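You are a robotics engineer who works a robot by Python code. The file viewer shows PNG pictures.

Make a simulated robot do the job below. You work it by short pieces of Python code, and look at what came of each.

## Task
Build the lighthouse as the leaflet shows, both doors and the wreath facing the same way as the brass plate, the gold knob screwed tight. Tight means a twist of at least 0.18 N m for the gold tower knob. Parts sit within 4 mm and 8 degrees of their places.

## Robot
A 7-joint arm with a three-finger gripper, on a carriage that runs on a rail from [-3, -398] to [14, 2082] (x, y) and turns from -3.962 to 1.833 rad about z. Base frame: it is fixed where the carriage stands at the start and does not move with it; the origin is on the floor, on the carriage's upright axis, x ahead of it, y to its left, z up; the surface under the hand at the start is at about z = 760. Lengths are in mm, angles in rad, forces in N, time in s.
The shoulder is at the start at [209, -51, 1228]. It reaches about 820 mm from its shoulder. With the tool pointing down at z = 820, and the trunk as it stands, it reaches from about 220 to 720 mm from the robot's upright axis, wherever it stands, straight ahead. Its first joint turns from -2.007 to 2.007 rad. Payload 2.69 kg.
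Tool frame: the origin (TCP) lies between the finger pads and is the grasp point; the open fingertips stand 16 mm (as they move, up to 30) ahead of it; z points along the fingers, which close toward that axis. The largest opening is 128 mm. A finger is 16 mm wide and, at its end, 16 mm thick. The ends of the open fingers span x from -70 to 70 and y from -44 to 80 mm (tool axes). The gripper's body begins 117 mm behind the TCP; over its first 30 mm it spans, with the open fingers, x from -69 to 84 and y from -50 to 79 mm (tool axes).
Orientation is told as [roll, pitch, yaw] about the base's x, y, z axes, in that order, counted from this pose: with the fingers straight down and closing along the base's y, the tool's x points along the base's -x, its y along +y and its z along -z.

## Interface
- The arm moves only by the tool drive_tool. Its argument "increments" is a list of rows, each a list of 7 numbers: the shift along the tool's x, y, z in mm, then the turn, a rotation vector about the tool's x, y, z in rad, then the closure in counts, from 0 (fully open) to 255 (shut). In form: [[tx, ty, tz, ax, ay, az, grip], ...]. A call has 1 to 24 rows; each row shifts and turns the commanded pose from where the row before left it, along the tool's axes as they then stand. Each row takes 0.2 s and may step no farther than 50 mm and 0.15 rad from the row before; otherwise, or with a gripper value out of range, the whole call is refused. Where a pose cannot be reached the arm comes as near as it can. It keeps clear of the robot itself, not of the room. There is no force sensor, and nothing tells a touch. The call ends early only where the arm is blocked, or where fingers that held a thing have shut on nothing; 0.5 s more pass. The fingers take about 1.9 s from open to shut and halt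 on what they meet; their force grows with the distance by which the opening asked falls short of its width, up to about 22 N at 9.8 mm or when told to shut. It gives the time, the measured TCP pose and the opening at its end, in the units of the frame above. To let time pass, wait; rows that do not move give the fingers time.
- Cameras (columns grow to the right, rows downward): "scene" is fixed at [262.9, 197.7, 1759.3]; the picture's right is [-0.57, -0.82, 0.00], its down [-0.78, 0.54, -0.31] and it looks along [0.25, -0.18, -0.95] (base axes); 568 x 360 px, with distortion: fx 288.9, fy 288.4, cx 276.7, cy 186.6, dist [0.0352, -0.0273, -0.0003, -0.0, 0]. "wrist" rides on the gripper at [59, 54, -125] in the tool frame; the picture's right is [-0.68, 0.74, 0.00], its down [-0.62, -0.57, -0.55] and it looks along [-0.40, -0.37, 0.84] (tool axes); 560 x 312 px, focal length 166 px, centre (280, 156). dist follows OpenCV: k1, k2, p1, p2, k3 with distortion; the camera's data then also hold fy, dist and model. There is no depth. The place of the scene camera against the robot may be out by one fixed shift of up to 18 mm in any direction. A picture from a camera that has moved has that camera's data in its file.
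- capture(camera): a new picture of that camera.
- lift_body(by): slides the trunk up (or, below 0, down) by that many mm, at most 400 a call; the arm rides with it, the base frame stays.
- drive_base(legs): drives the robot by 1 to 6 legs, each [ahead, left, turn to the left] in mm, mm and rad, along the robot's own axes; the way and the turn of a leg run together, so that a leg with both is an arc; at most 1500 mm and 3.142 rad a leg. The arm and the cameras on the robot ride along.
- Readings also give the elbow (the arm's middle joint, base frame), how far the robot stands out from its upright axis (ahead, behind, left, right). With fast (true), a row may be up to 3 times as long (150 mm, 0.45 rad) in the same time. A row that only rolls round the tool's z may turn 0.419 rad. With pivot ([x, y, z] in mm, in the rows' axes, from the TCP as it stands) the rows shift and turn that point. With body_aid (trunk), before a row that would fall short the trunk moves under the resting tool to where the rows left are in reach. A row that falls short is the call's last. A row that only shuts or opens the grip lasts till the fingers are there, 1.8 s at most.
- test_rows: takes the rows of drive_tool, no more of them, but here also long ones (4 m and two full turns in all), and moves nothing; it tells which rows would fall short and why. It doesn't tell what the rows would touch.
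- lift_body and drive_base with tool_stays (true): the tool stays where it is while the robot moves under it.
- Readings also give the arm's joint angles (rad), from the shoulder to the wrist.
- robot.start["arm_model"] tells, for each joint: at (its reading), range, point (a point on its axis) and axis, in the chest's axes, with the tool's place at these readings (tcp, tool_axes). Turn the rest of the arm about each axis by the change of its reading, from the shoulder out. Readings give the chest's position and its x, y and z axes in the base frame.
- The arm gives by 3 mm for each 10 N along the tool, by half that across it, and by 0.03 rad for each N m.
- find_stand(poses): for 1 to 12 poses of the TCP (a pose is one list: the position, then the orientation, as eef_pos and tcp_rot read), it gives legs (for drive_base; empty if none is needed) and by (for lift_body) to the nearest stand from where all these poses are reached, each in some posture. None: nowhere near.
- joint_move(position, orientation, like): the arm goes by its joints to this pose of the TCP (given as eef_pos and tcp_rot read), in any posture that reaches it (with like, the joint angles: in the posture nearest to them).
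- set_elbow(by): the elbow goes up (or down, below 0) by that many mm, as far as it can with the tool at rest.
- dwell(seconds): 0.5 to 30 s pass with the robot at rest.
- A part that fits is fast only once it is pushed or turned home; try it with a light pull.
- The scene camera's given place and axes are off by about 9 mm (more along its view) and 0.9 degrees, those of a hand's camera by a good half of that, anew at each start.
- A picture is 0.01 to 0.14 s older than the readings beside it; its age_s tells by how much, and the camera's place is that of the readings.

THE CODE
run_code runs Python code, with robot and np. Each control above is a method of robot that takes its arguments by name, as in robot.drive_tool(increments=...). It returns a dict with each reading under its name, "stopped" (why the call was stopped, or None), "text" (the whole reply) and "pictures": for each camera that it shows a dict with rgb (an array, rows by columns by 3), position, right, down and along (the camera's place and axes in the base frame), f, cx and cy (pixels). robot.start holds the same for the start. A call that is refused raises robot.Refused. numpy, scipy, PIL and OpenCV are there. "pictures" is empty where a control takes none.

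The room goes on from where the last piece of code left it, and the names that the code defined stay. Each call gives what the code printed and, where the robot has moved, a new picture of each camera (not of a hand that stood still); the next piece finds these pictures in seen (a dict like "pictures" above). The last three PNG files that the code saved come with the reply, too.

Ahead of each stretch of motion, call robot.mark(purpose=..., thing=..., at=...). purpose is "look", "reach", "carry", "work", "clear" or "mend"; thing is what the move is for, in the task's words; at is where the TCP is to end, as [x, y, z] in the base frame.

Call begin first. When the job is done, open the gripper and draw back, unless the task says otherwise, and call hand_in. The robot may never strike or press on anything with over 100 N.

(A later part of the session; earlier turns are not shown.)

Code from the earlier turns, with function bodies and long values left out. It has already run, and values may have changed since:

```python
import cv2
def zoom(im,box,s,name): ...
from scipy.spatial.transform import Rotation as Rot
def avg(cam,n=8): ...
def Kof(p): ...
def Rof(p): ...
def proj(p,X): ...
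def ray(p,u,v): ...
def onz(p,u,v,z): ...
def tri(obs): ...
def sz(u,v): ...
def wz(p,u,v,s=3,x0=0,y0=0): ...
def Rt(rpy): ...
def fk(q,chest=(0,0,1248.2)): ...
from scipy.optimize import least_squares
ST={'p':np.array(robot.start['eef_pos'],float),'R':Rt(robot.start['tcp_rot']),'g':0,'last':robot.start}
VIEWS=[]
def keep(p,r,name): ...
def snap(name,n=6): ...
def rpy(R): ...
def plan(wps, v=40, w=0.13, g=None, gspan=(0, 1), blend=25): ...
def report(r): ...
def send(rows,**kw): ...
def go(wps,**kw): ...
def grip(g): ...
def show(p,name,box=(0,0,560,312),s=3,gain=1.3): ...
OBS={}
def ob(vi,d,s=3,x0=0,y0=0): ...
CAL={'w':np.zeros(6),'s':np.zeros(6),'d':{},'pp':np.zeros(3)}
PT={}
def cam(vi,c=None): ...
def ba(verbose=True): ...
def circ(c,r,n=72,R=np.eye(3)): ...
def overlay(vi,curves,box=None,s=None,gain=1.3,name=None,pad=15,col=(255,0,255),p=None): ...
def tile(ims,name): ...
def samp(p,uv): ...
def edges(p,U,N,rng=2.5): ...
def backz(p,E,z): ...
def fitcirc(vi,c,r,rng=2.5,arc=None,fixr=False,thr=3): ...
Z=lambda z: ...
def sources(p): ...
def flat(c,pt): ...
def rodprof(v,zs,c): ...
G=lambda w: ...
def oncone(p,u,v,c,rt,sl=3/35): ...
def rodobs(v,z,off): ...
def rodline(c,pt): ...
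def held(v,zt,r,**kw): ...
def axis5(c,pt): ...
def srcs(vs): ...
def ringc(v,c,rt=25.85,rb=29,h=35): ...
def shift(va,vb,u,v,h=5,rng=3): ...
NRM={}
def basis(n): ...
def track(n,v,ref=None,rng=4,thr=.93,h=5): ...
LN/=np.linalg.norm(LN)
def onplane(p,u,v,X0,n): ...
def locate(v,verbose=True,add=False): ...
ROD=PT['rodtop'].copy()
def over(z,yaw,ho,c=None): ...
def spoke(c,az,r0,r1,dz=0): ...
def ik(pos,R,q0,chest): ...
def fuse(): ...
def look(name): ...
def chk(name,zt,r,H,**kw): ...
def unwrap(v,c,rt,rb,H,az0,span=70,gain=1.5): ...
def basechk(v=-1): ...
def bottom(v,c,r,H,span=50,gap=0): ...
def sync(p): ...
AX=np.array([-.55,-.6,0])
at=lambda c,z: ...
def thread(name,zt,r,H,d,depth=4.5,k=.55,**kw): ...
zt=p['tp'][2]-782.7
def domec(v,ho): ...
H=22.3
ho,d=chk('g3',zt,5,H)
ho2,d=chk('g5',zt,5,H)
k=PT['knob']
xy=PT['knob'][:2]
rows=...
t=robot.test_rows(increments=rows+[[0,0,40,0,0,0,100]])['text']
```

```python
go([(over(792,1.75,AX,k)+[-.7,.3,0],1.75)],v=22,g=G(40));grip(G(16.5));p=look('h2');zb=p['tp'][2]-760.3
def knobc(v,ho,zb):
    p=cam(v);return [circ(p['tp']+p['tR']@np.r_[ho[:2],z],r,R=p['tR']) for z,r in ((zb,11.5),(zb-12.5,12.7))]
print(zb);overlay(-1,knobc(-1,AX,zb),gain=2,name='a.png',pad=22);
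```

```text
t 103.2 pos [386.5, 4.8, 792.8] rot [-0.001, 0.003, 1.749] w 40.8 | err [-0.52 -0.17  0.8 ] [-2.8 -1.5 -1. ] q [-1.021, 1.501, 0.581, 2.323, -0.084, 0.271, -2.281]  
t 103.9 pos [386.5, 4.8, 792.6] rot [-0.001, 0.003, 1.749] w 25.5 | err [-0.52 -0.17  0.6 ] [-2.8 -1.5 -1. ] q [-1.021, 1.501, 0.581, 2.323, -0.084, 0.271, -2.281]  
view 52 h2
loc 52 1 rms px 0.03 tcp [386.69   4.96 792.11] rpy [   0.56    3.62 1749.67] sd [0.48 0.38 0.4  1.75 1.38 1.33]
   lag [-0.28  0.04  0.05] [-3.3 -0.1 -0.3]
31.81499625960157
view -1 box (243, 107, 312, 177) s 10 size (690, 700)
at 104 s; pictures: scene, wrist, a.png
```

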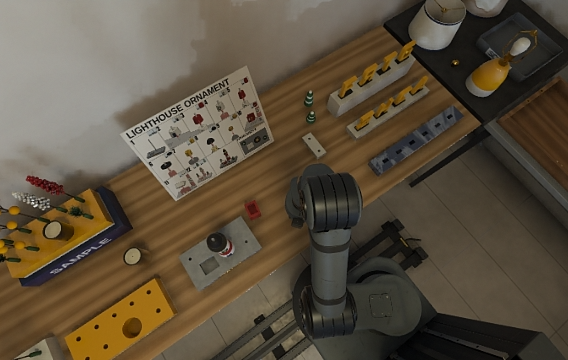

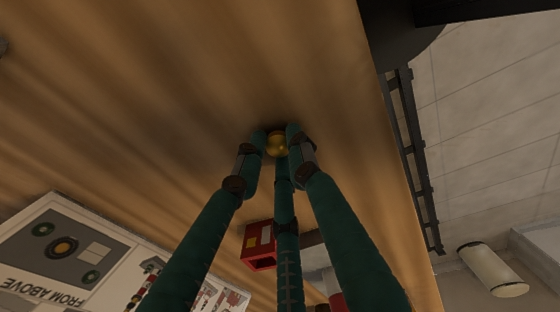

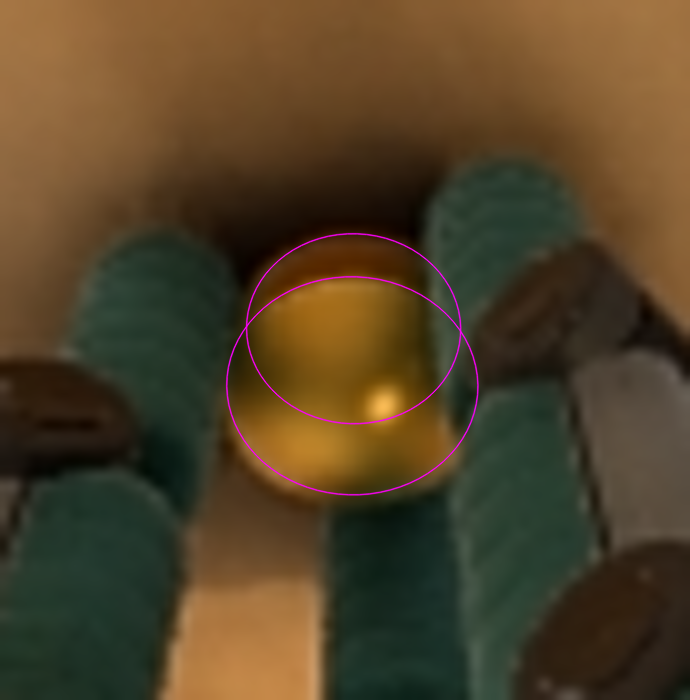

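```python
robot.mark(purpose='carry',thing='gold knob',at=[431,267,1035])
KH=np.array([-.4,-.45,0]);zh=ROD[2]+zb;YK=2.65
rows=plan([(ST['p']+[2,2,70],1.85),((420,190,zh+24),2.55),(over(zh+22,YK,KH),YK),(over(zh+6,YK,KH),YK)],blend=18,v=38)
t=robot.test_rows(increments=rows+[[0,0,1,0,0,.7,222]]*8)['text'];print(len(rows),t)
if 'every row' in t:
    send(rows);p=look('h3');basechk();print(p['tp']+p['tR']@(KH+Z(zb))-ROD)
    overlay(-1,knobc(-1,KH,zb)+[circ(at(ROD,972.5),20.7),circ(at(ROD,946.5),27)],gain=1.5,name='a.png',pad=22);show(p,'b.png')
```

```text
14 every row is in reach
t 107.2 pos [432.8, 266.6, 1041.5] rot [0.004, -0.003, 2.646] w 25.5 | err [ 1.02 -0.33 -0.58] [-2.1  4.5 -4. ] q [-1.121, 0.728, 0.215, 1.587, -0.478, 1.604, -2.73]  
view 53 h3
loc 53 3 rms px 0.18 tcp [ 432.42  266.77 1041.57] rpy [   0.95   -3.35 2646.53] sd [0.39 0.41 0.45 1.23 1.48 1.27]
   lag [ 0.46 -0.12 -0.44] [ 0.7  3.  -3.1]
base [array([-0.39, -0.42])]
[ 0.53 -0.13  5.49]
view -1 box (237, 76, 319, 177) s 6 size (492, 606)
at 107 s; pictures: scene, wrist, a.png, b.png
```

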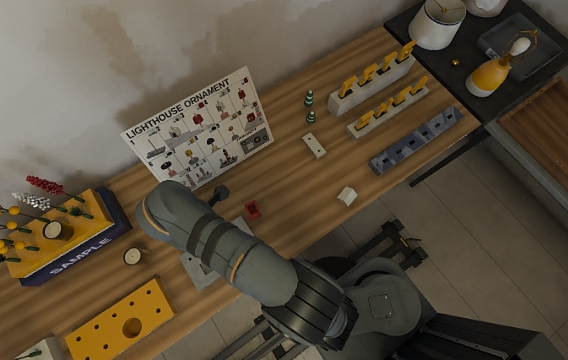

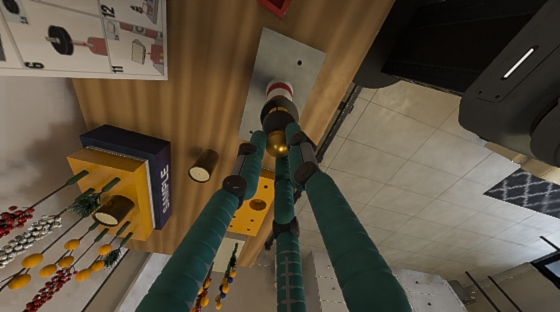

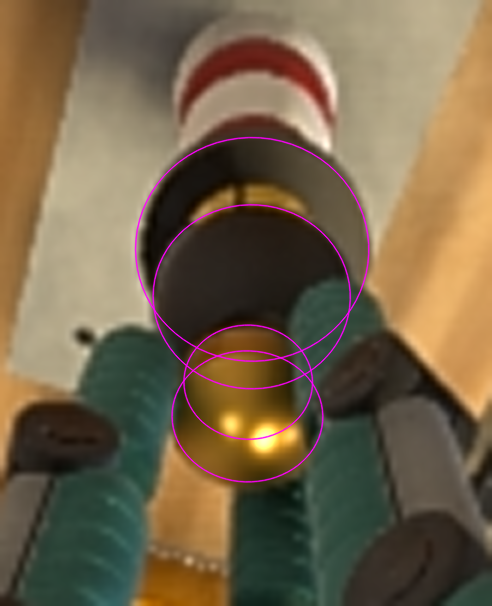

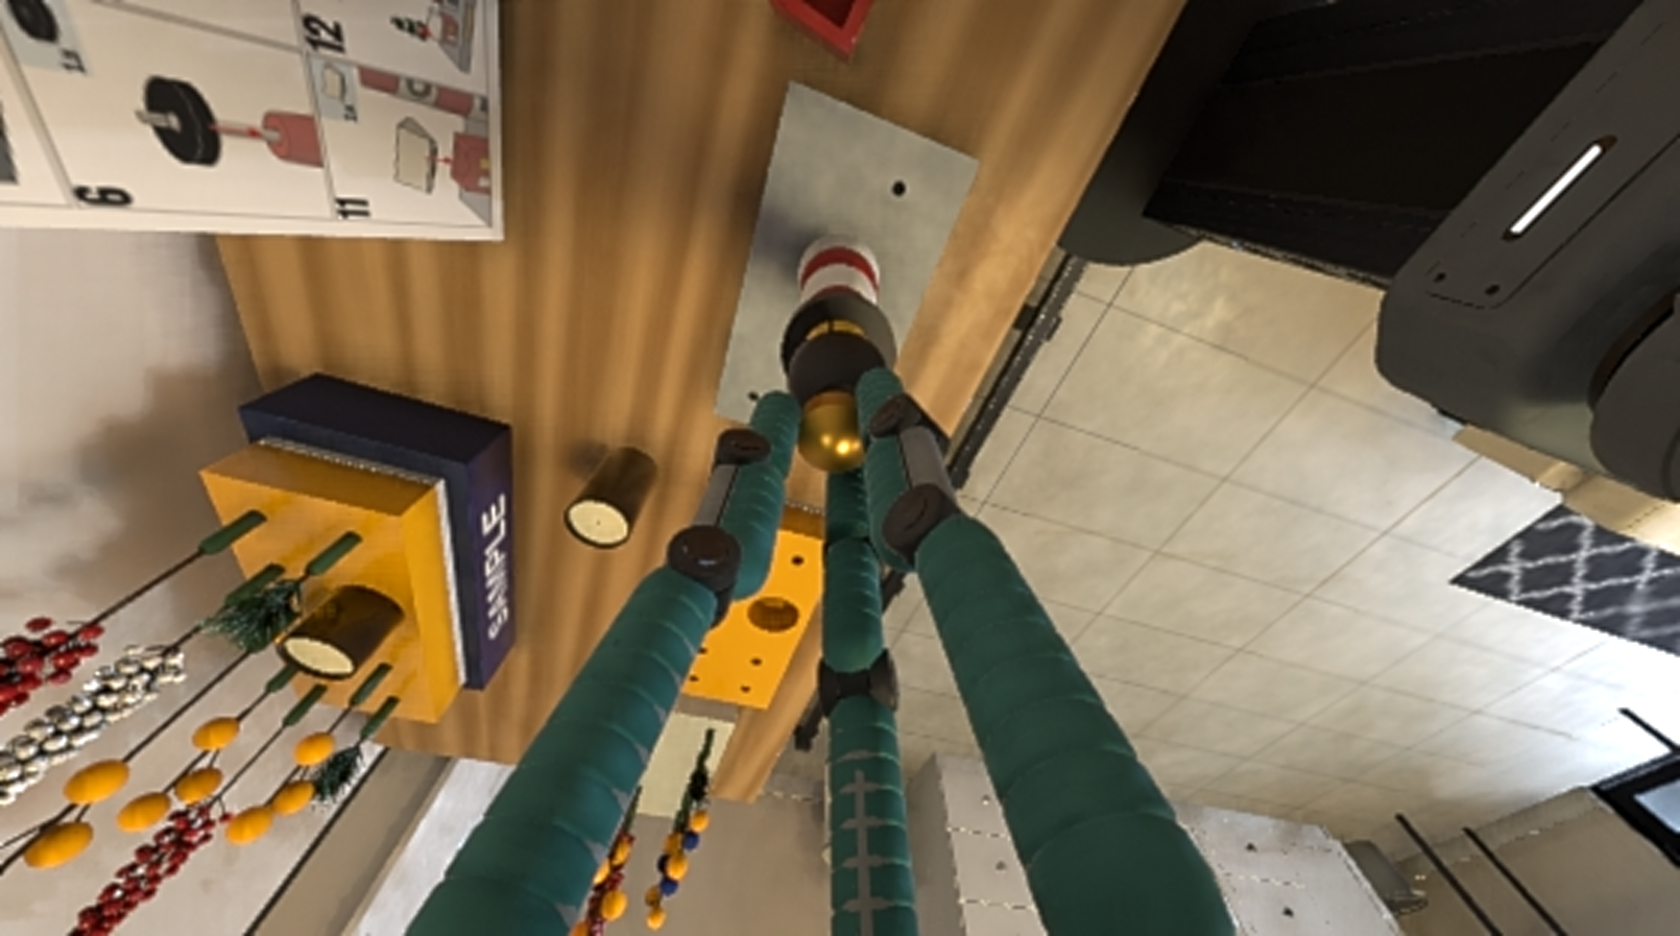

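```python
def rel(v0,v1,verbose=True):
    v0%=len(VIEWS);v1%=len(VIEWS);p=cam(v0);f=p['rgbf'];m=np.full((312,560),255,np.uint8)
    for v in (v0,v1):
        g=VIEWS[v]['rgbf'];m[(g[...,1]>g[...,0]+8)]=0
    cv2.fillPoly(m,[np.int32([[235,70],[325,70],[360,200],[420,312],[140,312],[200,190]])],0);m[:4]=m[-4:]=0;m[:,:4]=m[:,-4:]=0;m=cv2.erode(m,np.ones((15,15),np.uint8))
    X=[];U=[]
    for u in cv2.goodFeaturesToTrack(cv2.GaussianBlur(f.mean(2),(0,0),1),120,.02,8,mask=m)[:,0]:
        x=onplane(p,*u,PT['lf1'],LN);n=LN
        if not(-90<x[1]<335 and 765<x[2]<1020 and (x-p['position'])@p['along']>0):
            x=onz(p,*u,787);n=(0,0,1)
            if not(300<x[0]<700 and -330<x[1]<800 and (x-p['position'])@p['along']>0): continue
        PT['_']=x;NRM['_']=n;OBS[(v0,'_')]=u.astype(float);w=track('_',v1,ref=v0,thr=.96);OBS.pop((v0,'_'))
        if w is not None: X.append(x);U.append(w)
    def res(d):
        e=((proj(cam(v1,dict(CAL,d={v1:d})),X)-U)/.2).ravel() if X else np.zeros(0);return np.r_[d/[.8,.8,.8,2.5,2.5,2.5],np.sign(e)*np.sqrt(4*np.log1p(e*e/4))]
    s=least_squares(res,CAL['d'].get(v1,np.zeros(6)));CAL['d'][v1]=s.x;q=cam(v1)
    print('rel',len(X),'tcp',q['tp'],'rpy',rpy(q['tR'])*1000,'sd',np.sqrt(np.diag(np.linalg.inv(s.jac.T@s.jac))),'lag',q['tp']-ST['p']);return q
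VK=len(VIEWS)-1
go([(over(zh-3.5,YK,KH),YK)],v=4);snap('h4');fuse();p=rel(VK,-1);print(p['tp']+p['tR']@(KH+Z(zb))-ROD)
tile([overlay(v,knobc(v,KH,zb),gain=1.5,pad=22) for v in (VK,-1)],'a.png')
```

```text
t 108.2 pos [431.1, 266.5, 1033.5] rot [0.004, -0.003, 2.646] w 25.5 | err [-0.68 -0.43  0.92] [-2.1  4.5 -4. ] q [-1.131, 0.74, 0.218, 1.62, -0.461, 1.559, -2.714]  
view 54 h4
rel 37 tcp [ 431.43  266.83 1033.41] rpy [   0.86   -2.48 2646.82] sd [0.42 0.29 0.38 0.74 1.45 0.71] lag [-0.35 -0.1   0.83]
[-0.43 -0.09 -2.67]
view 53 box (243, 107, 312, 177) s 10 size (690, 700)
view -1 box (243, 107, 312, 177) s 10 size (690, 700)
at 108 s; pictures: scene, wrist, a.png
```

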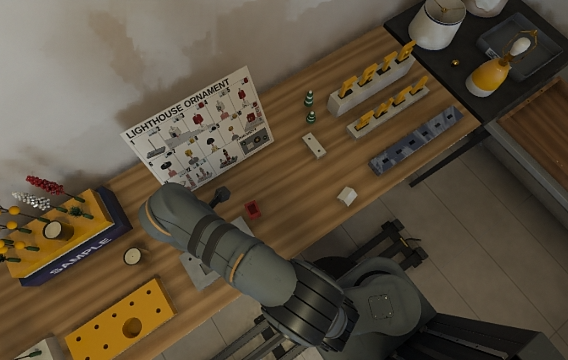

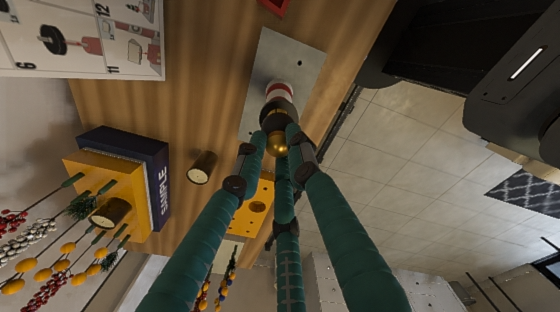

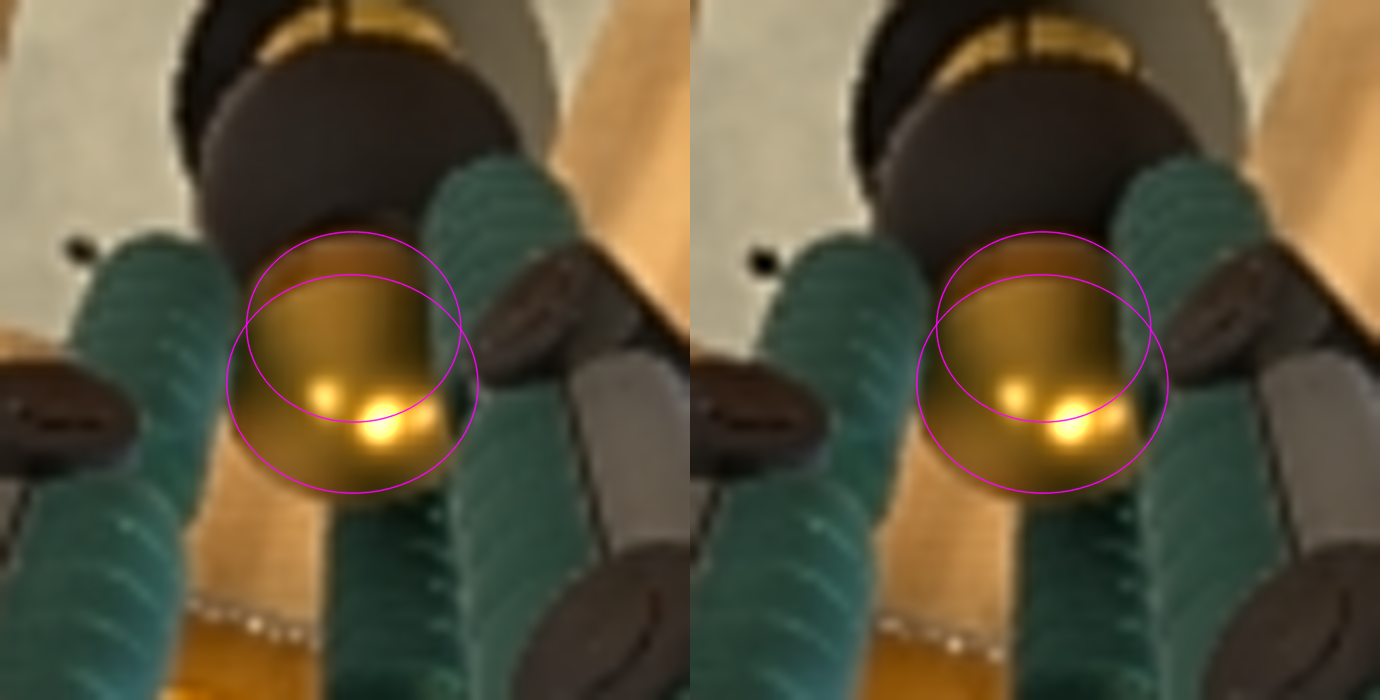

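```python
robot.mark(purpose='work',thing='gold knob',at=[431.6,267.3,1027])
go([(ST['p']+[0,.1,-2],None)],v=4);snap('h5');fuse();p=rel(VK,-1);print(p['tp']+p['tR']@(KH+Z(zb))-ROD)
```

```text
t 108.8 pos [431.1, 266.4, 1033.5] rot [0.004, -0.001, 2.646] w 25.5 | err [-0.68 -0.63  2.92] [-3.   2.8 -4. ] q [-1.131, 0.74, 0.218, 1.62, -0.459, 1.555, -2.712]  
view 55 h5
rel 37 tcp [ 431.32  266.52 1032.52] rpy [   1.85   -1.6  2646.31] sd [0.42 0.3  0.38 0.75 1.45 0.72] lag [-0.46 -0.51  1.94]
[-0.53 -0.44 -3.56]
at 109 s; pictures: scene, wrist
```

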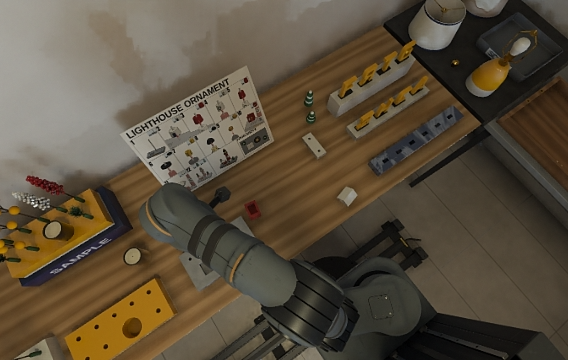

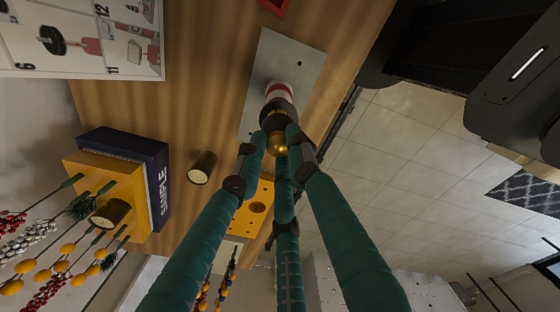

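```python
def twist(a,dz=0,step=.36,g=None):
    g=ST['g'] if g is None else g;s=np.sign(a);rows=[]
    if abs(a)<=.28: rows=[[0,0,dz/2,0,0,a/2,g]]*2
    else:
        m=abs(a)-.28;n=int(np.ceil(m/step));rows=[[0,0,dz/2,0,0,s*.14,g]]+[[0,0,0,0,0,s*m/n,g]]*n+[[0,0,dz/2,0,0,s*.14,g]]
    return [[float(x) for x in r[:6]]+[int(r[6])] for r in rows]
def kchk(name):
    snap(name);p=locate(-1);print('knob',p['tp']+p['tR']@(KH+Z(zb))-ROD,'lag',p['tp']-ST['p'],np.round(Rot.from_matrix(p['tR']@ST['R'].T).as_rotvec()*1000,1));basechk();return p
send(twist(1.9,.5,.3));p=kchk('h6')
tile([overlay(v,knobc(v,KH,zb),gain=1.5,box=(235,70,325,180),s=7) for v in (-1,)],'a.png')
```

```text
t 110.8 pos [431.0, 266.4, 1033.0] rot [-0.001, -0.002, 0.75] w 25.5 | err [-0.78 -0.63  2.92] [ 0.6 -2.1 -0. ] q [-1.335, 1.007, 0.304, 1.501, -0.473, 1.593, -0.895]  
view 56 h6
loc 56 21 rms px 0.39 tcp [ 430.98  267.99 1032.08] rpy [ -0.07  -2.6  767.71] sd [0.26 0.28 0.25 0.6  0.89 0.56]
knob [-0.    0.48 -3.99] lag [-0.8   0.96  2.  ] [ 1.7 -1.9 17.7]
base [array([-0.34,  0.67]), array([-0.16,  0.29])]
view -1 box (235, 70, 325, 180) s 7 size (630, 770)
at 111 s; pictures: scene, wrist, a.png
```

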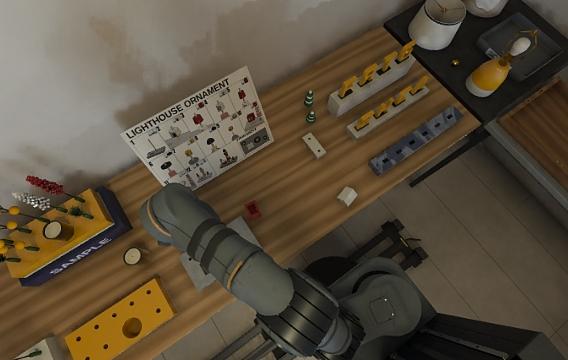

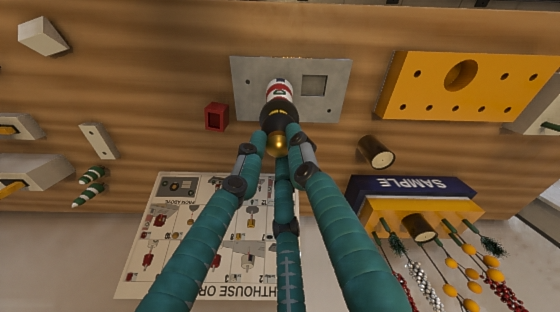

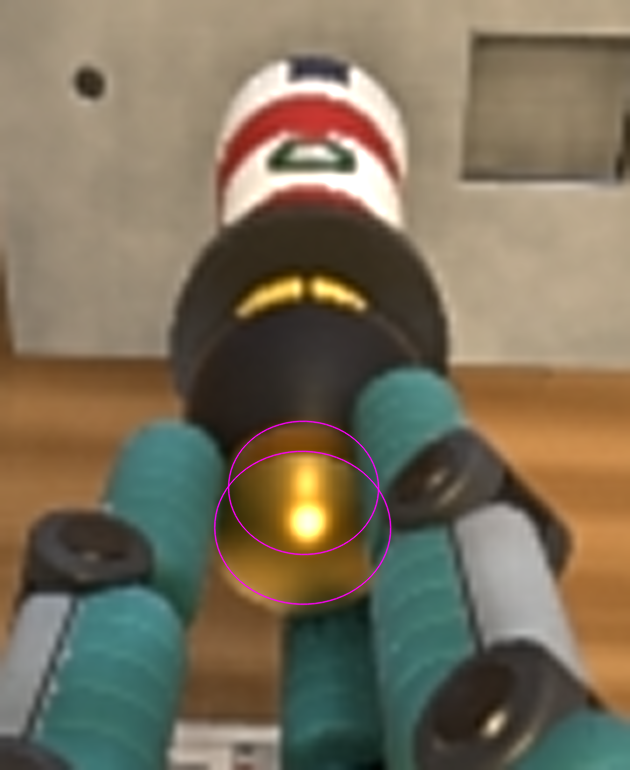

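```python
print(VIEWS[-1]['age_s'],seen['wrist']['age_s'],rpy(sources(VIEWS[-1])[1][1]))
p=kchk('h7');print(VIEWS[-1]['age_s'],rpy(sources(VIEWS[-1])[1][1]))
```

```text
0.124 0.124 [ 0.   -0.    0.75]
view 57 h7
loc 57 21 rms px 0.39 tcp [ 430.98  267.99 1032.08] rpy [ -0.07  -2.59 767.71] sd [0.26 0.28 0.25 0.6  0.89 0.56]
knob [-0.    0.48 -3.99] lag [-0.8   0.96  2.  ] [ 1.7 -1.9 17.7]
base [array([-0.34,  0.67]), array([-0.16,  0.3 ])]
0.124 [ 0.   -0.    0.75]
at 111 s; pictures: none, as the robot has not moved
```

```python
def wait(s=.5):
    r=robot.dwell(seconds=s);ST['last']=r;report(r)
wait();p=kchk('h8')
```

```text
t 111.3 pos [431.0, 266.4, 1033.0] rot [0.0, -0.001, 0.747] w 25.5 | err [-0.78 -0.63  2.92] [ 0.7 -0.7 -3. ] q [-1.335, 1.007, 0.304, 1.501, -0.473, 1.593, -0.895]  
view 58 h8
loc 58 28 rms px 0.12 tcp [ 431.16  267.2  1032.31] rpy [  0.34  -3.73 750.82] sd [0.22 0.22 0.2  0.45 0.8  0.38]
knob [ 0.2  -0.29 -3.76] lag [-0.62  0.17  2.23] [ 2.8 -2.5  0.8]
base [array([0.1 , 0.03]), array([-0.41, -0.09])]
at 111 s; pictures: scene, wrist
```

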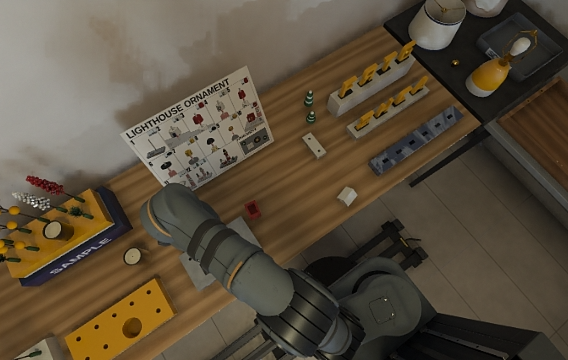

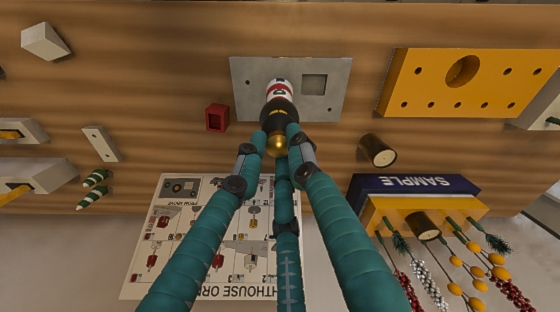

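```python
zero=lambda n=1:[[0,0,0,0,0,0,int(ST['g'])]]*n
send(twist(3.7,.75,.36)+zero());p=kchk('h9');show(p,'a.png')
```

```text
t 114.0 pos [431.5, 266.8, 1030.7] rot [0.0, 0.001, -2.951] w 25.5 | err [-0.28 -0.23  1.37] [ 0.2 -1.  -1. ] q [-1.656, 1.377, 0.483, 1.211, -0.534, 1.737, 2.698]  
view 59 h9
loc 59 10 rms px 0.31 tcp [ 431.13  266.98 1030.99] rpy [   -2.74     0.55 -2942.43] sd [0.38 0.37 0.42 0.97 1.48 0.97]
knob [-0.99 -0.09 -5.09] lag [-0.65 -0.05  1.66] [ 2.8 -0.   7.6]
base [array([-1.33,  0.46]), array([-0.08, -0.35])]
at 114 s; pictures: scene, wrist, a.png
```

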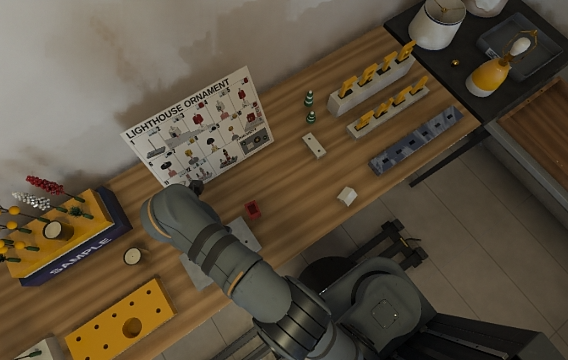

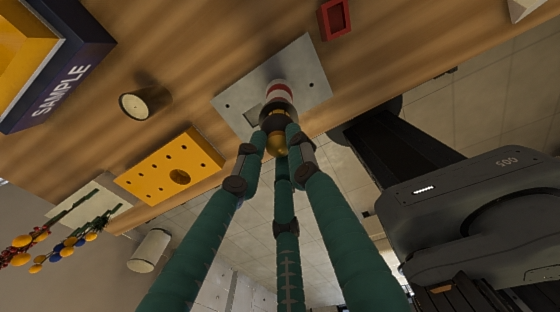

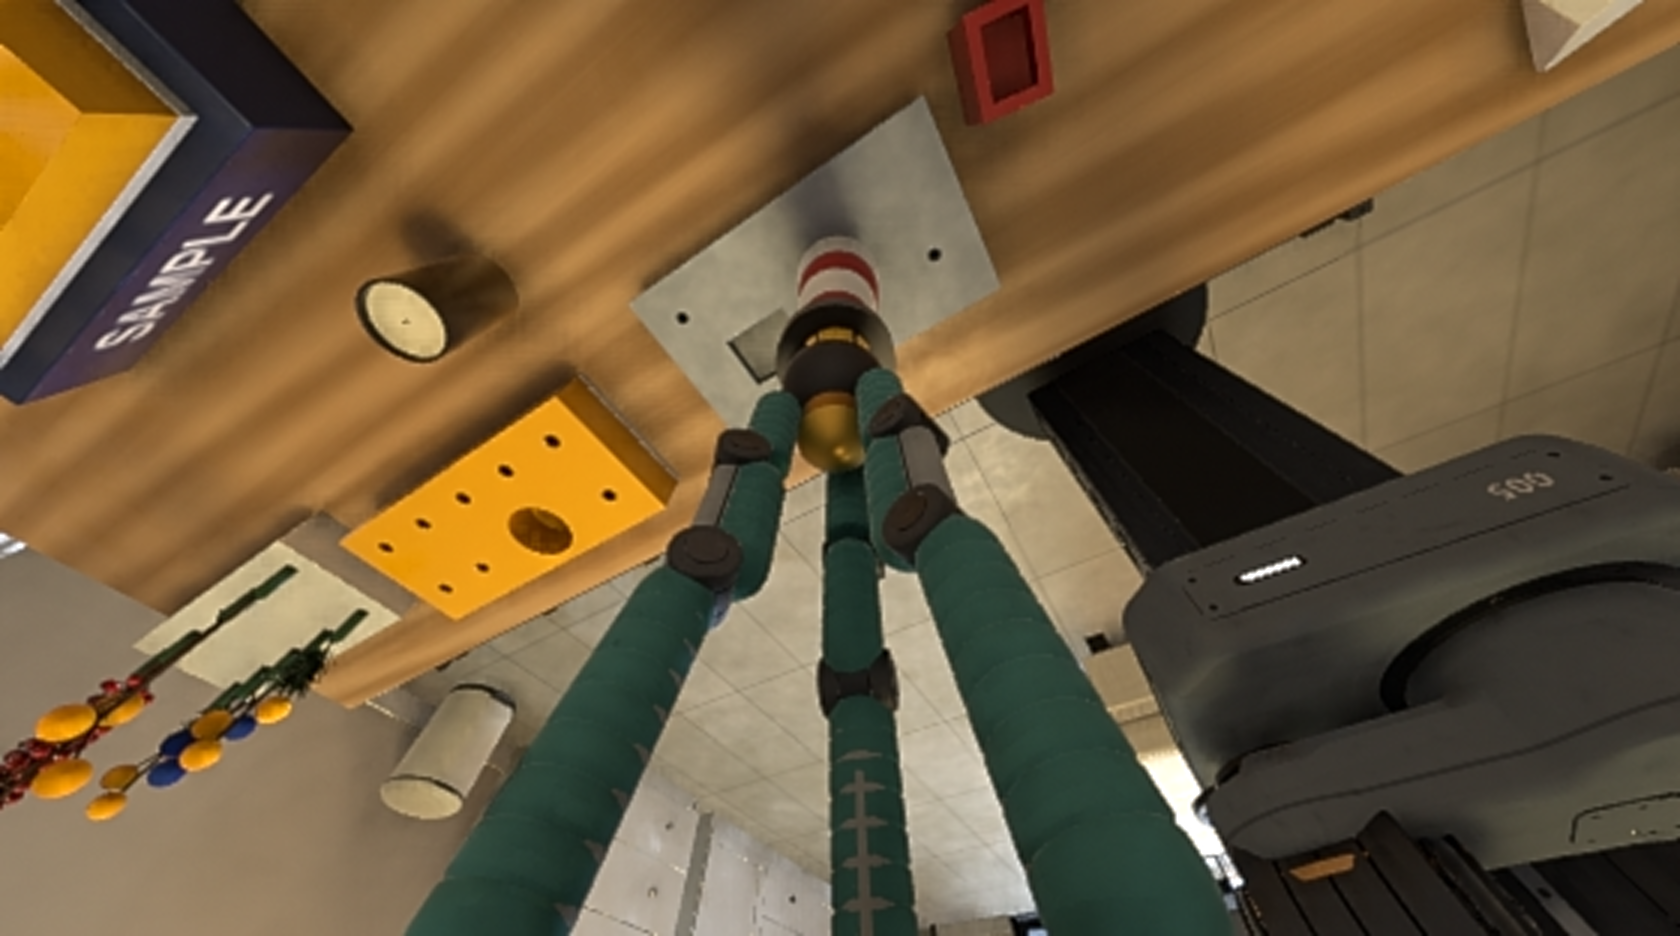

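```python
send([[0,0,0,0,0,0,G(38)]]+twist(-5.6,-1.0,.41,G(38))+[[0,0,0,0,0,0,G(38)]]*2);snap('h10');fuse();p=rel(VK,-1)
tile([overlay(-1,[circ(at(ROD,ROD[2]-5.2),11.5),circ(at(ROD,ROD[2]-5.2+12.5),12.7),circ(at(ROD,972.5),20.7)],gain=1.5)],'a.png')
```

```text
t 118.0 pos [430.5, 267.5, 1030.7] rot [0.0, 0.001, 2.652] w 37.6 | err [-1.28  0.47  0.37] [-0.5 -0.9  2. ] q [-1.14, 0.754, 0.22, 1.63, -0.454, 1.538, -2.716]  
view 60 h10
rel 38 tcp [ 431.64  266.69 1030.19] rpy [   0.56    1.1  2650.62] sd [0.41 0.29 0.37 0.73 1.44 0.71] lag [-0.14 -0.33 -0.13]
view -1 box (245, 97, 310, 171) s 9 size (585, 666)
at 118 s; pictures: scene, wrist, a.png
```

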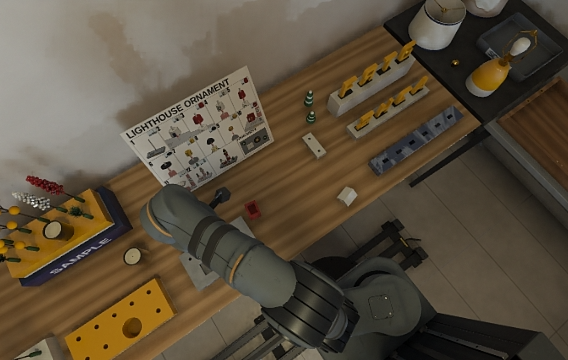

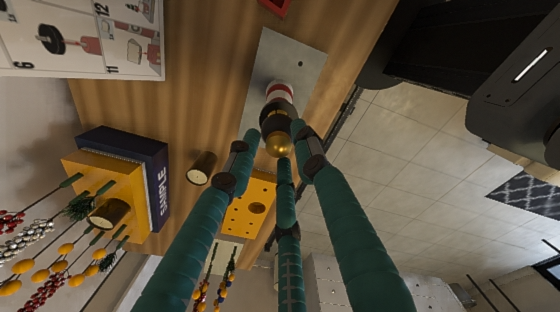

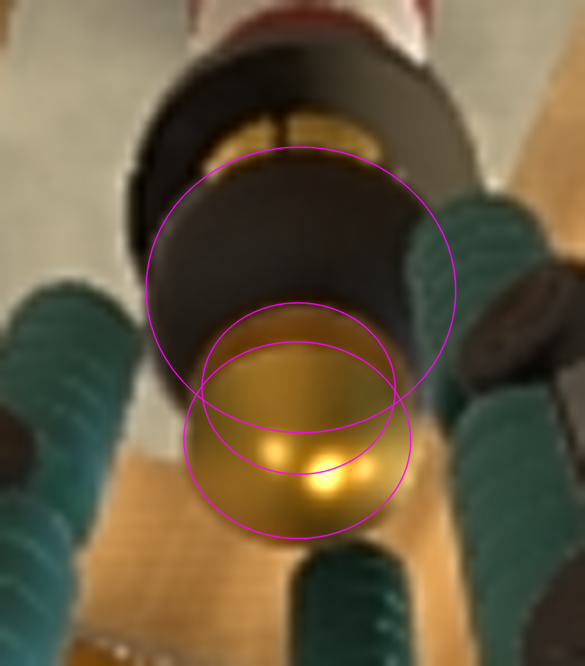

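```python
zb=31.1
send([[0,0,0,0,0,0,G(19.5)]]+twist(5.6,2.0,.33,G(19.5))+[[0,0,0,0,0,0,G(19.5)]]*2);p=kchk('h11');VE=len(VIEWS)-1
tile([overlay(v,knobc(v,KH,zb),gain=1.5,box=(235,70,325,180),s=7) for v in (59,-1)],'a.png')
```

```text
t 123.0 pos [431.7, 267.0, 1029.8] rot [0.001, 0.001, -2.951] w 25.2 | err [-0.08 -0.03  1.47] [-0.8 -1.2 -1. ] q [-1.696, 1.421, 0.511, 1.178, -0.538, 1.745, 2.69]  
view 61 h11
loc 61 10 rms px 0.15 tcp [ 431.84  266.89 1029.73] rpy [   -2.18     0.56 -2949.02] sd [0.37 0.36 0.42 0.96 1.44 0.85]
knob [-0.28 -0.19 -5.64] lag [ 0.06 -0.14  1.4 ] [ 2.2 -0.1  1. ]
base [array([-0.24, -0.38]), array([0.19, 0.03])]
view 59 box (235, 70, 325, 180) s 7 size (630, 770)
view -1 box (235, 70, 325, 180) s 7 size (630, 770)
at 123 s; pictures: scene, wrist, a.png
```

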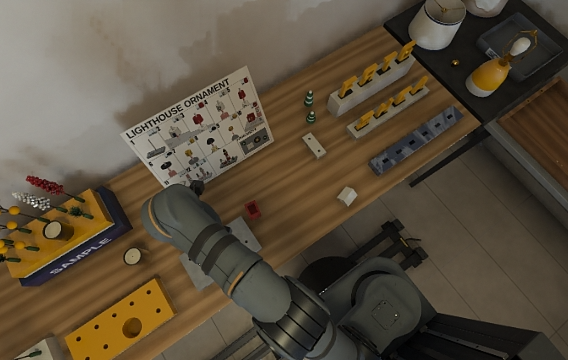

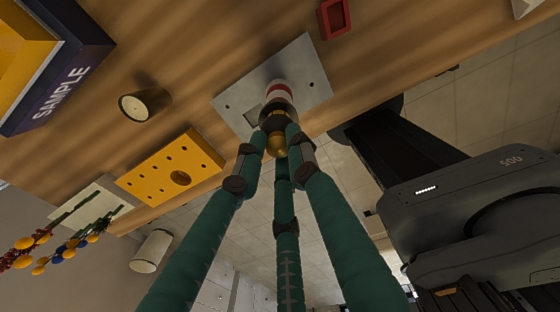

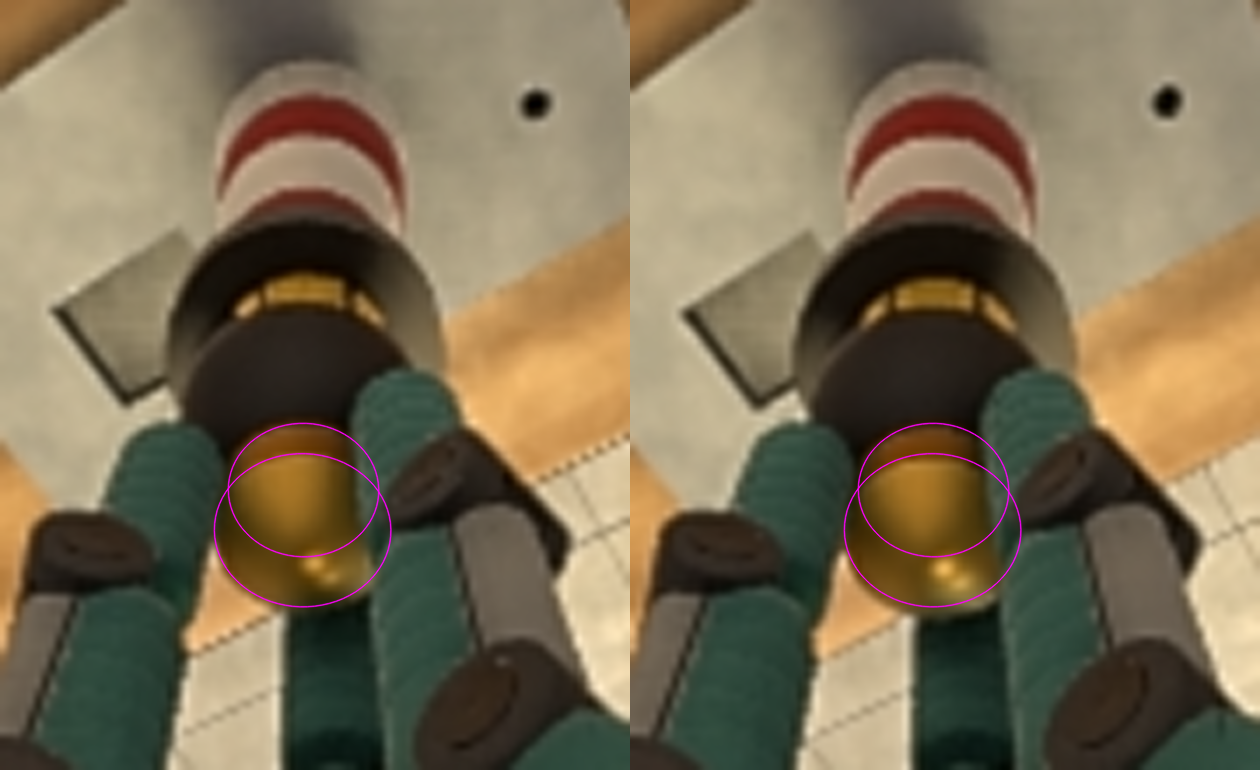

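```python
def prof(v,u0=275,u1=281,v0=95,v1=165):
    vv=np.arange(v0,v1,.05);uu=np.arange(u0,u1+.1,.5);return vv,samp(VIEWS[v],np.stack(np.meshgrid(uu,vv),-1)).mean(1)
from scipy.signal import find_peaks
for v in (52,53,54,55,58,59,60,61):
    vv,I=prof(v);g=np.gradient(I[:,0]+I[:,1],vv);pk=find_peaks(np.abs(g),height=10,distance=30)[0]
    print(v,cam(v)['tp'],[(round(float(vv[k]),2),int(g[k])) for k in pk if vv[k]<140 or vv[k]>154])
tile([overlay(v,[],gain=1.8,box=(258,102,298,164),s=10) for v in (55,60,59,61)],'a.png')
```

```text
52 [386.69   4.96 792.11] [(130.15, 29), (134.45, 62), (154.25, -21), (156.75, -19)]
53 [ 432.42  266.77 1041.57] [(98.45, -12), (106.5, 78), (109.65, -80), (130.3, 64), (131.8, -11), (134.5, 30), (157.55, -20)]
54 [ 431.43  266.83 1033.41] [(95.85, -73), (100.45, -21), (108.4, 60), (111.75, -62), (130.35, 62), (134.5, 41), (157.55, -17)]
55 [ 431.32  266.52 1032.52] [(96.55, -97), (100.5, -18), (108.85, 37), (112.5, -76), (130.3, 57), (131.8, -10), (134.5, 39), (157.4, -19)]
58 [ 431.16  267.2  1032.31] [(95.75, -197), (98.25, -24), (100.4, -12), (109.55, 147), (111.75, -135), (130.4, 37), (134.5, 107), (136.85, 21), (154.3, -14), (157.1, -34), (158.8, 11), (164.3, 10)]
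59 [ 431.13  266.98 1030.99] [(96.55, -107), (101.25, -39), (109.1, 85), (112.6, -112), (130.35, 61), (134.5, 64), (157.3, -10)]
60 [ 431.64  266.69 1030.19] [(95.2, 18), (96.7, -80), (101.5, -29), (109.45, 60), (111.25, 10), (113.0, -53), (130.45, 69), (135.15, 31), (157.35, 56)]
61 [ 431.84  266.89 1029.73] [(96.6, -108), (101.5, -55), (109.45, 98), (111.65, 15), (113.45, -93), (130.55, 55), (135.4, 66), (155.45, -19), (157.95, -27)]
view 55 box (258, 102, 298, 164) s 10 size (400, 620)
view 60 box (258, 102, 298, 164) s 10 size (400, 620)
view 59 box (258, 102, 298, 164) s 10 size (400, 620)
view 61 box (258, 102, 298, 164) s 10 size (400, 620)
at 123 s; pictures: a.png
```

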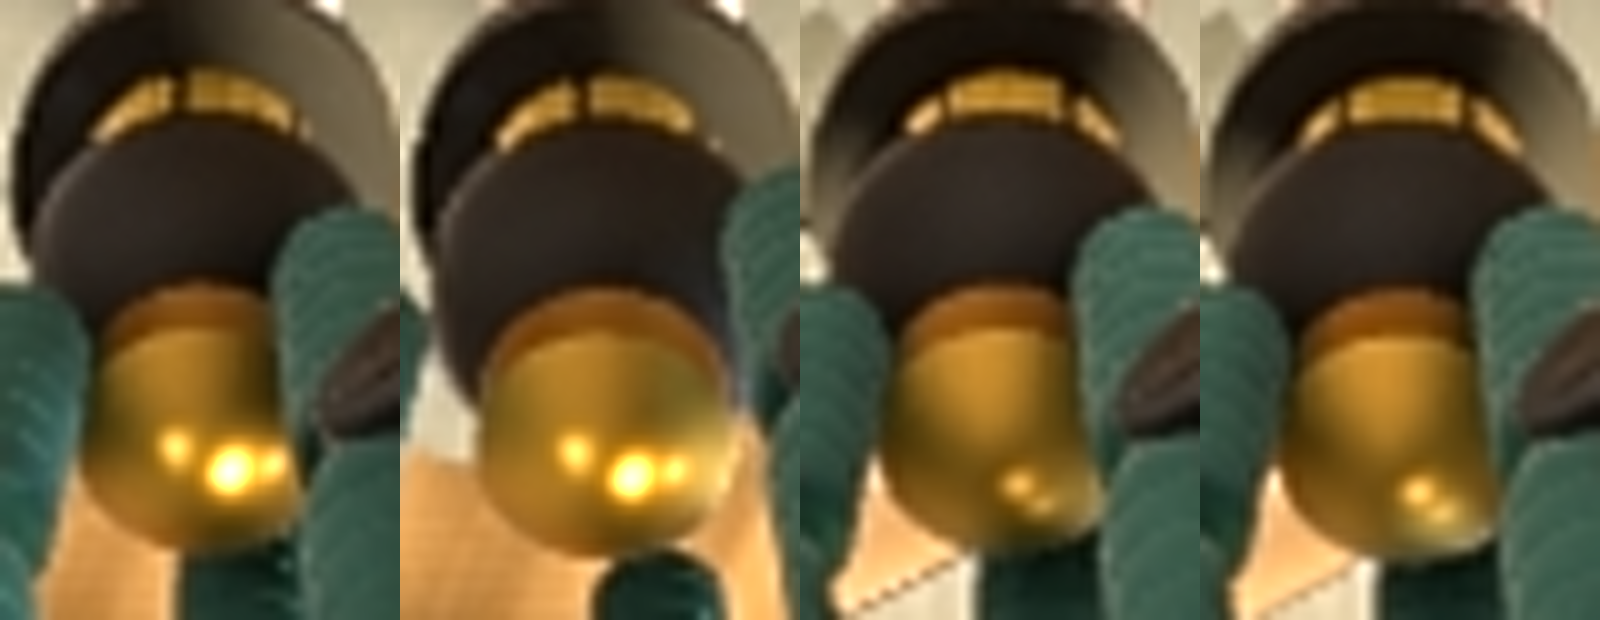

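```python
def knobarc(v,umin=269,umax=283.1):
    out=[]
    for v0,R_ in ((130.4,10.5),(134.8,13)):
        e=[]
        for u in np.arange(umin,umax,.5):
            vc=v0+(u-277.8)**2/(2*R_)*1.05;vv=np.arange(vc-1.8,vc+1.81,.05);I=samp(VIEWS[v],np.c_[0*vv+u,vv]);I=I[:,0]-I[:,2] if v0<132 else I[:,1]/I[:,0]
            f=(I-I[:8].mean())/(I[-8:].mean()-I[:8].mean());e.append(vv[-1]-f.sum()*.05-vc)
        out.append(round(float(np.mean(e)),2))
    return out
for v in (52,53,54,55,58,59,60,61): print(v,knobarc(v),cam(v)['tp'],VIEWS[v]['rp'],sources(VIEWS[v])[1][0])
rel(59,61);
```

```text
52 [-0.3, -1.04] [386.69   4.96 792.11] [386.5   4.8 792.6] [386.77   4.89 791.75]
53 [-0.3, -0.57] [ 432.42  266.77 1041.57] [ 432.8  266.6 1041.5] [ 432.42  265.31 1041.25]
54 [-0.29, -0.68] [ 431.43  266.83 1033.41] [ 431.1  266.5 1033.5] [ 431.05  265.6  1032.16]
55 [-0.31, -0.7] [ 431.32  266.52 1032.52] [ 431.1  266.4 1033.5] [ 430.99  265.6  1032.09]
58 [-0.24, -0.78] [ 431.16  267.2  1032.31] [ 431.   266.4 1033. ] [ 431.19  267.51 1031.35]
59 [-0.3, -0.61] [ 431.13  266.98 1030.99] [ 431.5  266.8 1030.7] [ 432.54  266.55 1030.87]
60 [-0.13, -0.12] [ 431.64  266.69 1030.19] [ 430.5  267.5 1030.7] [ 432.18  266.33 1029.87]
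61 [-0.1, 0.0] [ 431.84  266.89 1029.73] [ 431.7  267.  1029.8] [ 433.27  265.9  1029.66]
rel 29 tcp [ 431.03  267.12 1028.48] rpy [   -3.65    -0.76 -2952.54] sd [0.25 0.25 0.15 0.53 0.82 0.28] lag [-0.75  0.09  0.15]
at 123 s; pictures: none, as the robot has not moved
```

```python
locate(61);zb=30.9
send([[0,0,-2.2,0,0,0,ST['g']]]*2+zero());p=kchk('h12');print(knobarc(len(VIEWS)-1));rel(61,-1);
```

```text
loc 61 10 rms px 0.16 tcp [ 431.85  266.88 1029.73] rpy [   -2.17     0.58 -2948.89] sd [0.37 0.36 0.42 0.96 1.44 0.85]
t 123.7 pos [431.7, 267.0, 1030.0] rot [0.001, -0.001, -2.95] w 25.2 | err [-0.08 -0.03 -2.73] [-1.2  0.8  0. ] q [-1.693, 1.419, 0.508, 1.182, -0.538, 1.749, 2.686]  
view 62 h12
loc 62 10 rms px 0.13 tcp [ 431.62  267.12 1029.62] rpy [   -1.88    -0.77 -2950.12] sd [0.37 0.36 0.42 0.96 1.44 0.86]
knob [-0.53  0.02 -5.54] lag [-0.16  0.09 -3.1 ] [ 1.7  1.1 -0.1]
base [array([-0.32, -0.27]), array([0.26, 0.42])]
[-0.1, 0.05]
rel 26 tcp [ 431.89  266.99 1029.84] rpy [   -1.79    -1.75 -2950.55] sd [0.28 0.28 0.36 0.85 0.87 0.38] lag [ 0.11 -0.04 -2.89]
at 124 s; pictures: scene, wrist
```

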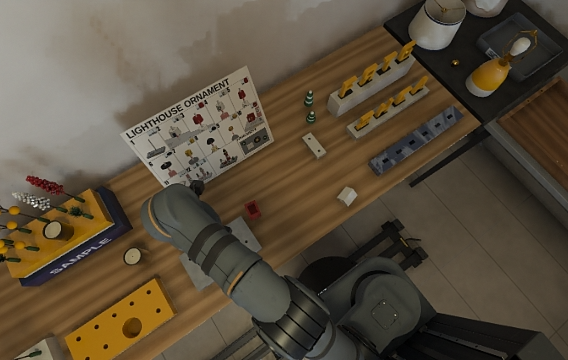

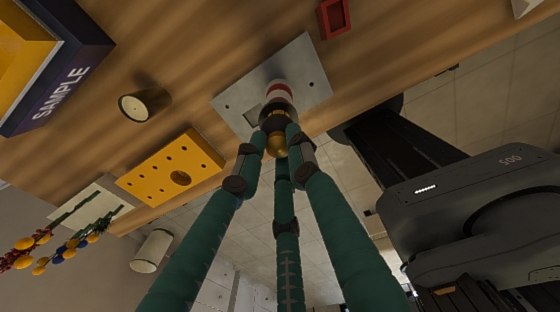

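```python
def stroke(name,z0,dz=1.2,w=19.5,a=5.6):
    send([[0,0,float(ST['p'][2]-z0),0,0,0,G(38)],[0,0,0,0,0,0,G(38)]]+twist(-5.6,0,.41,G(38))+[[0,0,0,0,0,0,G(38)],[0,0,0,0,0,0,G(w)]])
    snap(name+'a');fuse();rel(60,-1);print('arc',knobarc(len(VIEWS)-1))
    send(twist(a,dz,.33)+zero(2));snap(name+'b');fuse();p=rel(61,-1);print('arc',knobarc(len(VIEWS)-1),'yaw lag',Rot.from_matrix(p['tR']@ST['R'].T).as_rotvec()[2]*1000);basechk();return p
p=stroke('s3',1030.2)
```

```text
t 128.2 pos [431.4, 266.8, 1031.0] rot [0.003, 0.001, 2.647] w 25.2 | err [-0.38 -0.23  0.8 ] [-3.1  0.5 -3. ] q [-1.138, 0.752, 0.218, 1.63, -0.452, 1.539, -2.712]  
view 63 s3a
rel 39 tcp [ 431.63  266.54 1030.66] rpy [   0.76   -2.02 2648.51] sd [0.39 0.23 0.35 0.63 1.43 0.52] lag [-0.15 -0.48  0.46]
arc [-0.28, -0.65]
t 132.5 pos [431.9, 266.7, 1029.5] rot [0.0, 0.0, -2.955] w 25.2 | err [ 0.12 -0.33  0.5 ] [-0.  0. -5.] q [-1.665, 1.388, 0.489, 1.21, -0.532, 1.735, 2.7]  
view 64 s3b
rel 26 tcp [ 431.69  266.81 1029.94] rpy [   -1.21     0.16 -2953.7 ] sd [0.28 0.29 0.37 0.86 0.87 0.38] lag [-0.09 -0.22  0.94]
arc [-0.31, -0.74] yaw lag -3.7042851014432796
base [array([-0.16, -0.37]), array([ 0.32, -0.1 ])]
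at 133 s; pictures: scene, wrist
```

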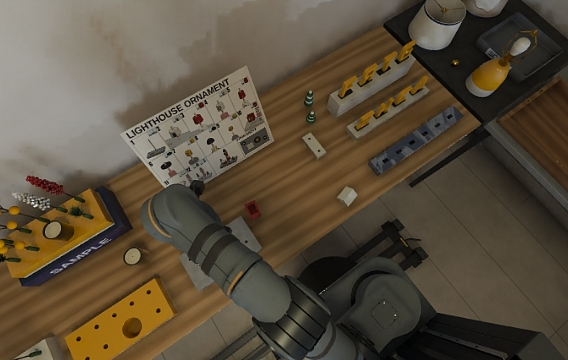

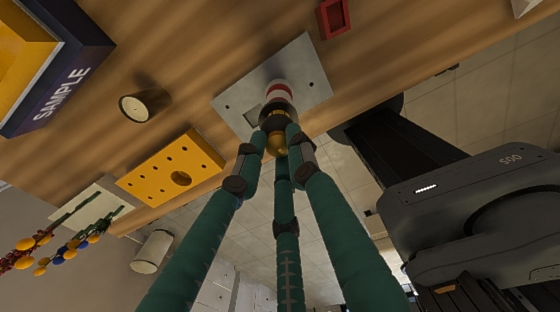

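```python
def ylag(p): return Rot.from_matrix(p['tR']@ST['R'].T).as_rotvec()[2]*1000
for i in (4,5):
    z=p['tp'][2];p=stroke('s%d'%i,z-.3,dz=.9)
    if ylag(p)>4 or z-p['tp'][2]<.3: break
```

```text
t 137.5 pos [432.8, 267.0, 1030.2] rot [-0.002, -0.006, 2.654] w 25.2 | err [ 1.02 -0.03  0.56] [4.6 4.4 4. ] q [-1.143, 0.766, 0.223, 1.621, -0.449, 1.548, -2.731]  
view 65 s4a
rel 39 tcp [ 431.89  266.56 1030.27] rpy [  -2.37   -8.05 2652.74] sd [0.39 0.23 0.35 0.64 1.43 0.53] lag [ 0.11 -0.47  0.63]
arc [-0.42, -0.86]
t 141.8 pos [430.8, 266.6, 1028.3] rot [-0.003, 0.003, -2.957] w 25.2 | err [-0.98 -0.43 -0.44] [ 3.5 -2.4 -7. ] q [-1.686, 1.412, 0.499, 1.194, -0.531, 1.738, 2.697]  
view 66 s4b
rel 26 tcp [ 431.5   266.73 1029.33] rpy [   -4.21     3.33 -2956.6 ] sd [0.29 0.28 0.36 0.86 0.88 0.39] lag [-0.28 -0.3   0.58]
arc [-0.43, -0.99] yaw lag -6.596378159101344
base [array([-0.24, -0.37]), array([ 0.44, -0.28])]
t 146.8 pos [430.8, 266.6, 1028.1] rot [0.0, 0.004, 2.65] w 25.2 | err [-0.98 -0.43 -0.93] [-1.9 -3.5 -0. ] q [-1.147, 0.761, 0.218, 1.641, -0.447, 1.522, -2.707]  
view 67 s5a
rel 39 tcp [ 431.39  266.46 1028.67] rpy [  -1.96    2.58 2649.01] sd [0.39 0.23 0.35 0.63 1.43 0.52] lag [-0.39 -0.57 -0.35]
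arc [-0.32, -0.79]
t 151.1 pos [431.9, 267.7, 1027.9] rot [0.0, 0.0, -2.945] w 25.2 | err [ 0.12  0.67 -0.23] [-0.  0.  5.] q [-1.682, 1.405, 0.503, 1.196, -0.534, 1.738, 2.688]  
view 68 s5b
rel 26 tcp [ 431.8   266.92 1028.29] rpy [   -0.36    -1.13 -2942.07] sd [0.28 0.28 0.36 0.85 0.87 0.38] lag [ 0.02 -0.11  0.17]
arc [-0.39, -1.02] yaw lag 7.9314362756192445
base [array([-0.11, -0.17]), array([ 0.63, -0.18])]
at 151 s; pictures: scene, wrist
```

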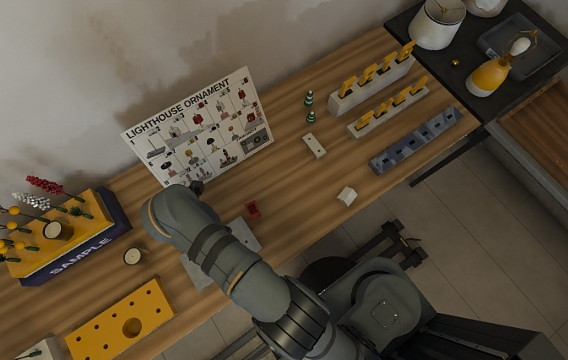

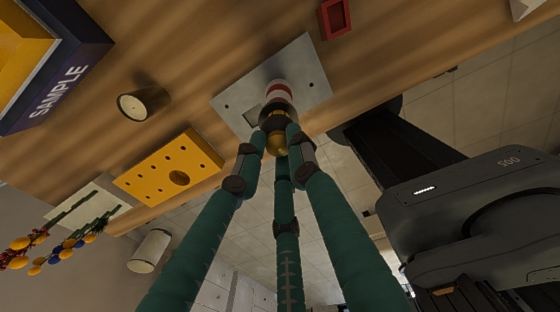

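```python
def spring(name):
    v0=len(VIEWS)-1;send([[0,0,0,0,0,0,G(38)]]);snap(name);fuse();p=rel(v0,-1)
    print('spring-back mrad',Rot.from_matrix(cam(v0)['tR']@p['tR'].T).as_rotvec()*1000);return p
p=spring('s5c')
```

```text
t 152.3 pos [431.9, 267.7, 1027.9] rot [0.0, -0.001, -2.945] w 38.0 | err [ 0.12  0.67 -0.23] [-0.2  1.   5. ] q [-1.682, 1.405, 0.503, 1.196, -0.532, 1.737, 2.69]  
view 69 s5c
rel 25 tcp [ 431.7   266.66 1028.11] rpy [   -2.49     0.6  -2945.61] sd [0.31 0.29 0.42 0.91 0.88 0.46] lag [-0.08 -0.36 -0.02]
spring-back mrad [-2.43  1.27  3.54]
at 152 s; pictures: scene, wrist
```

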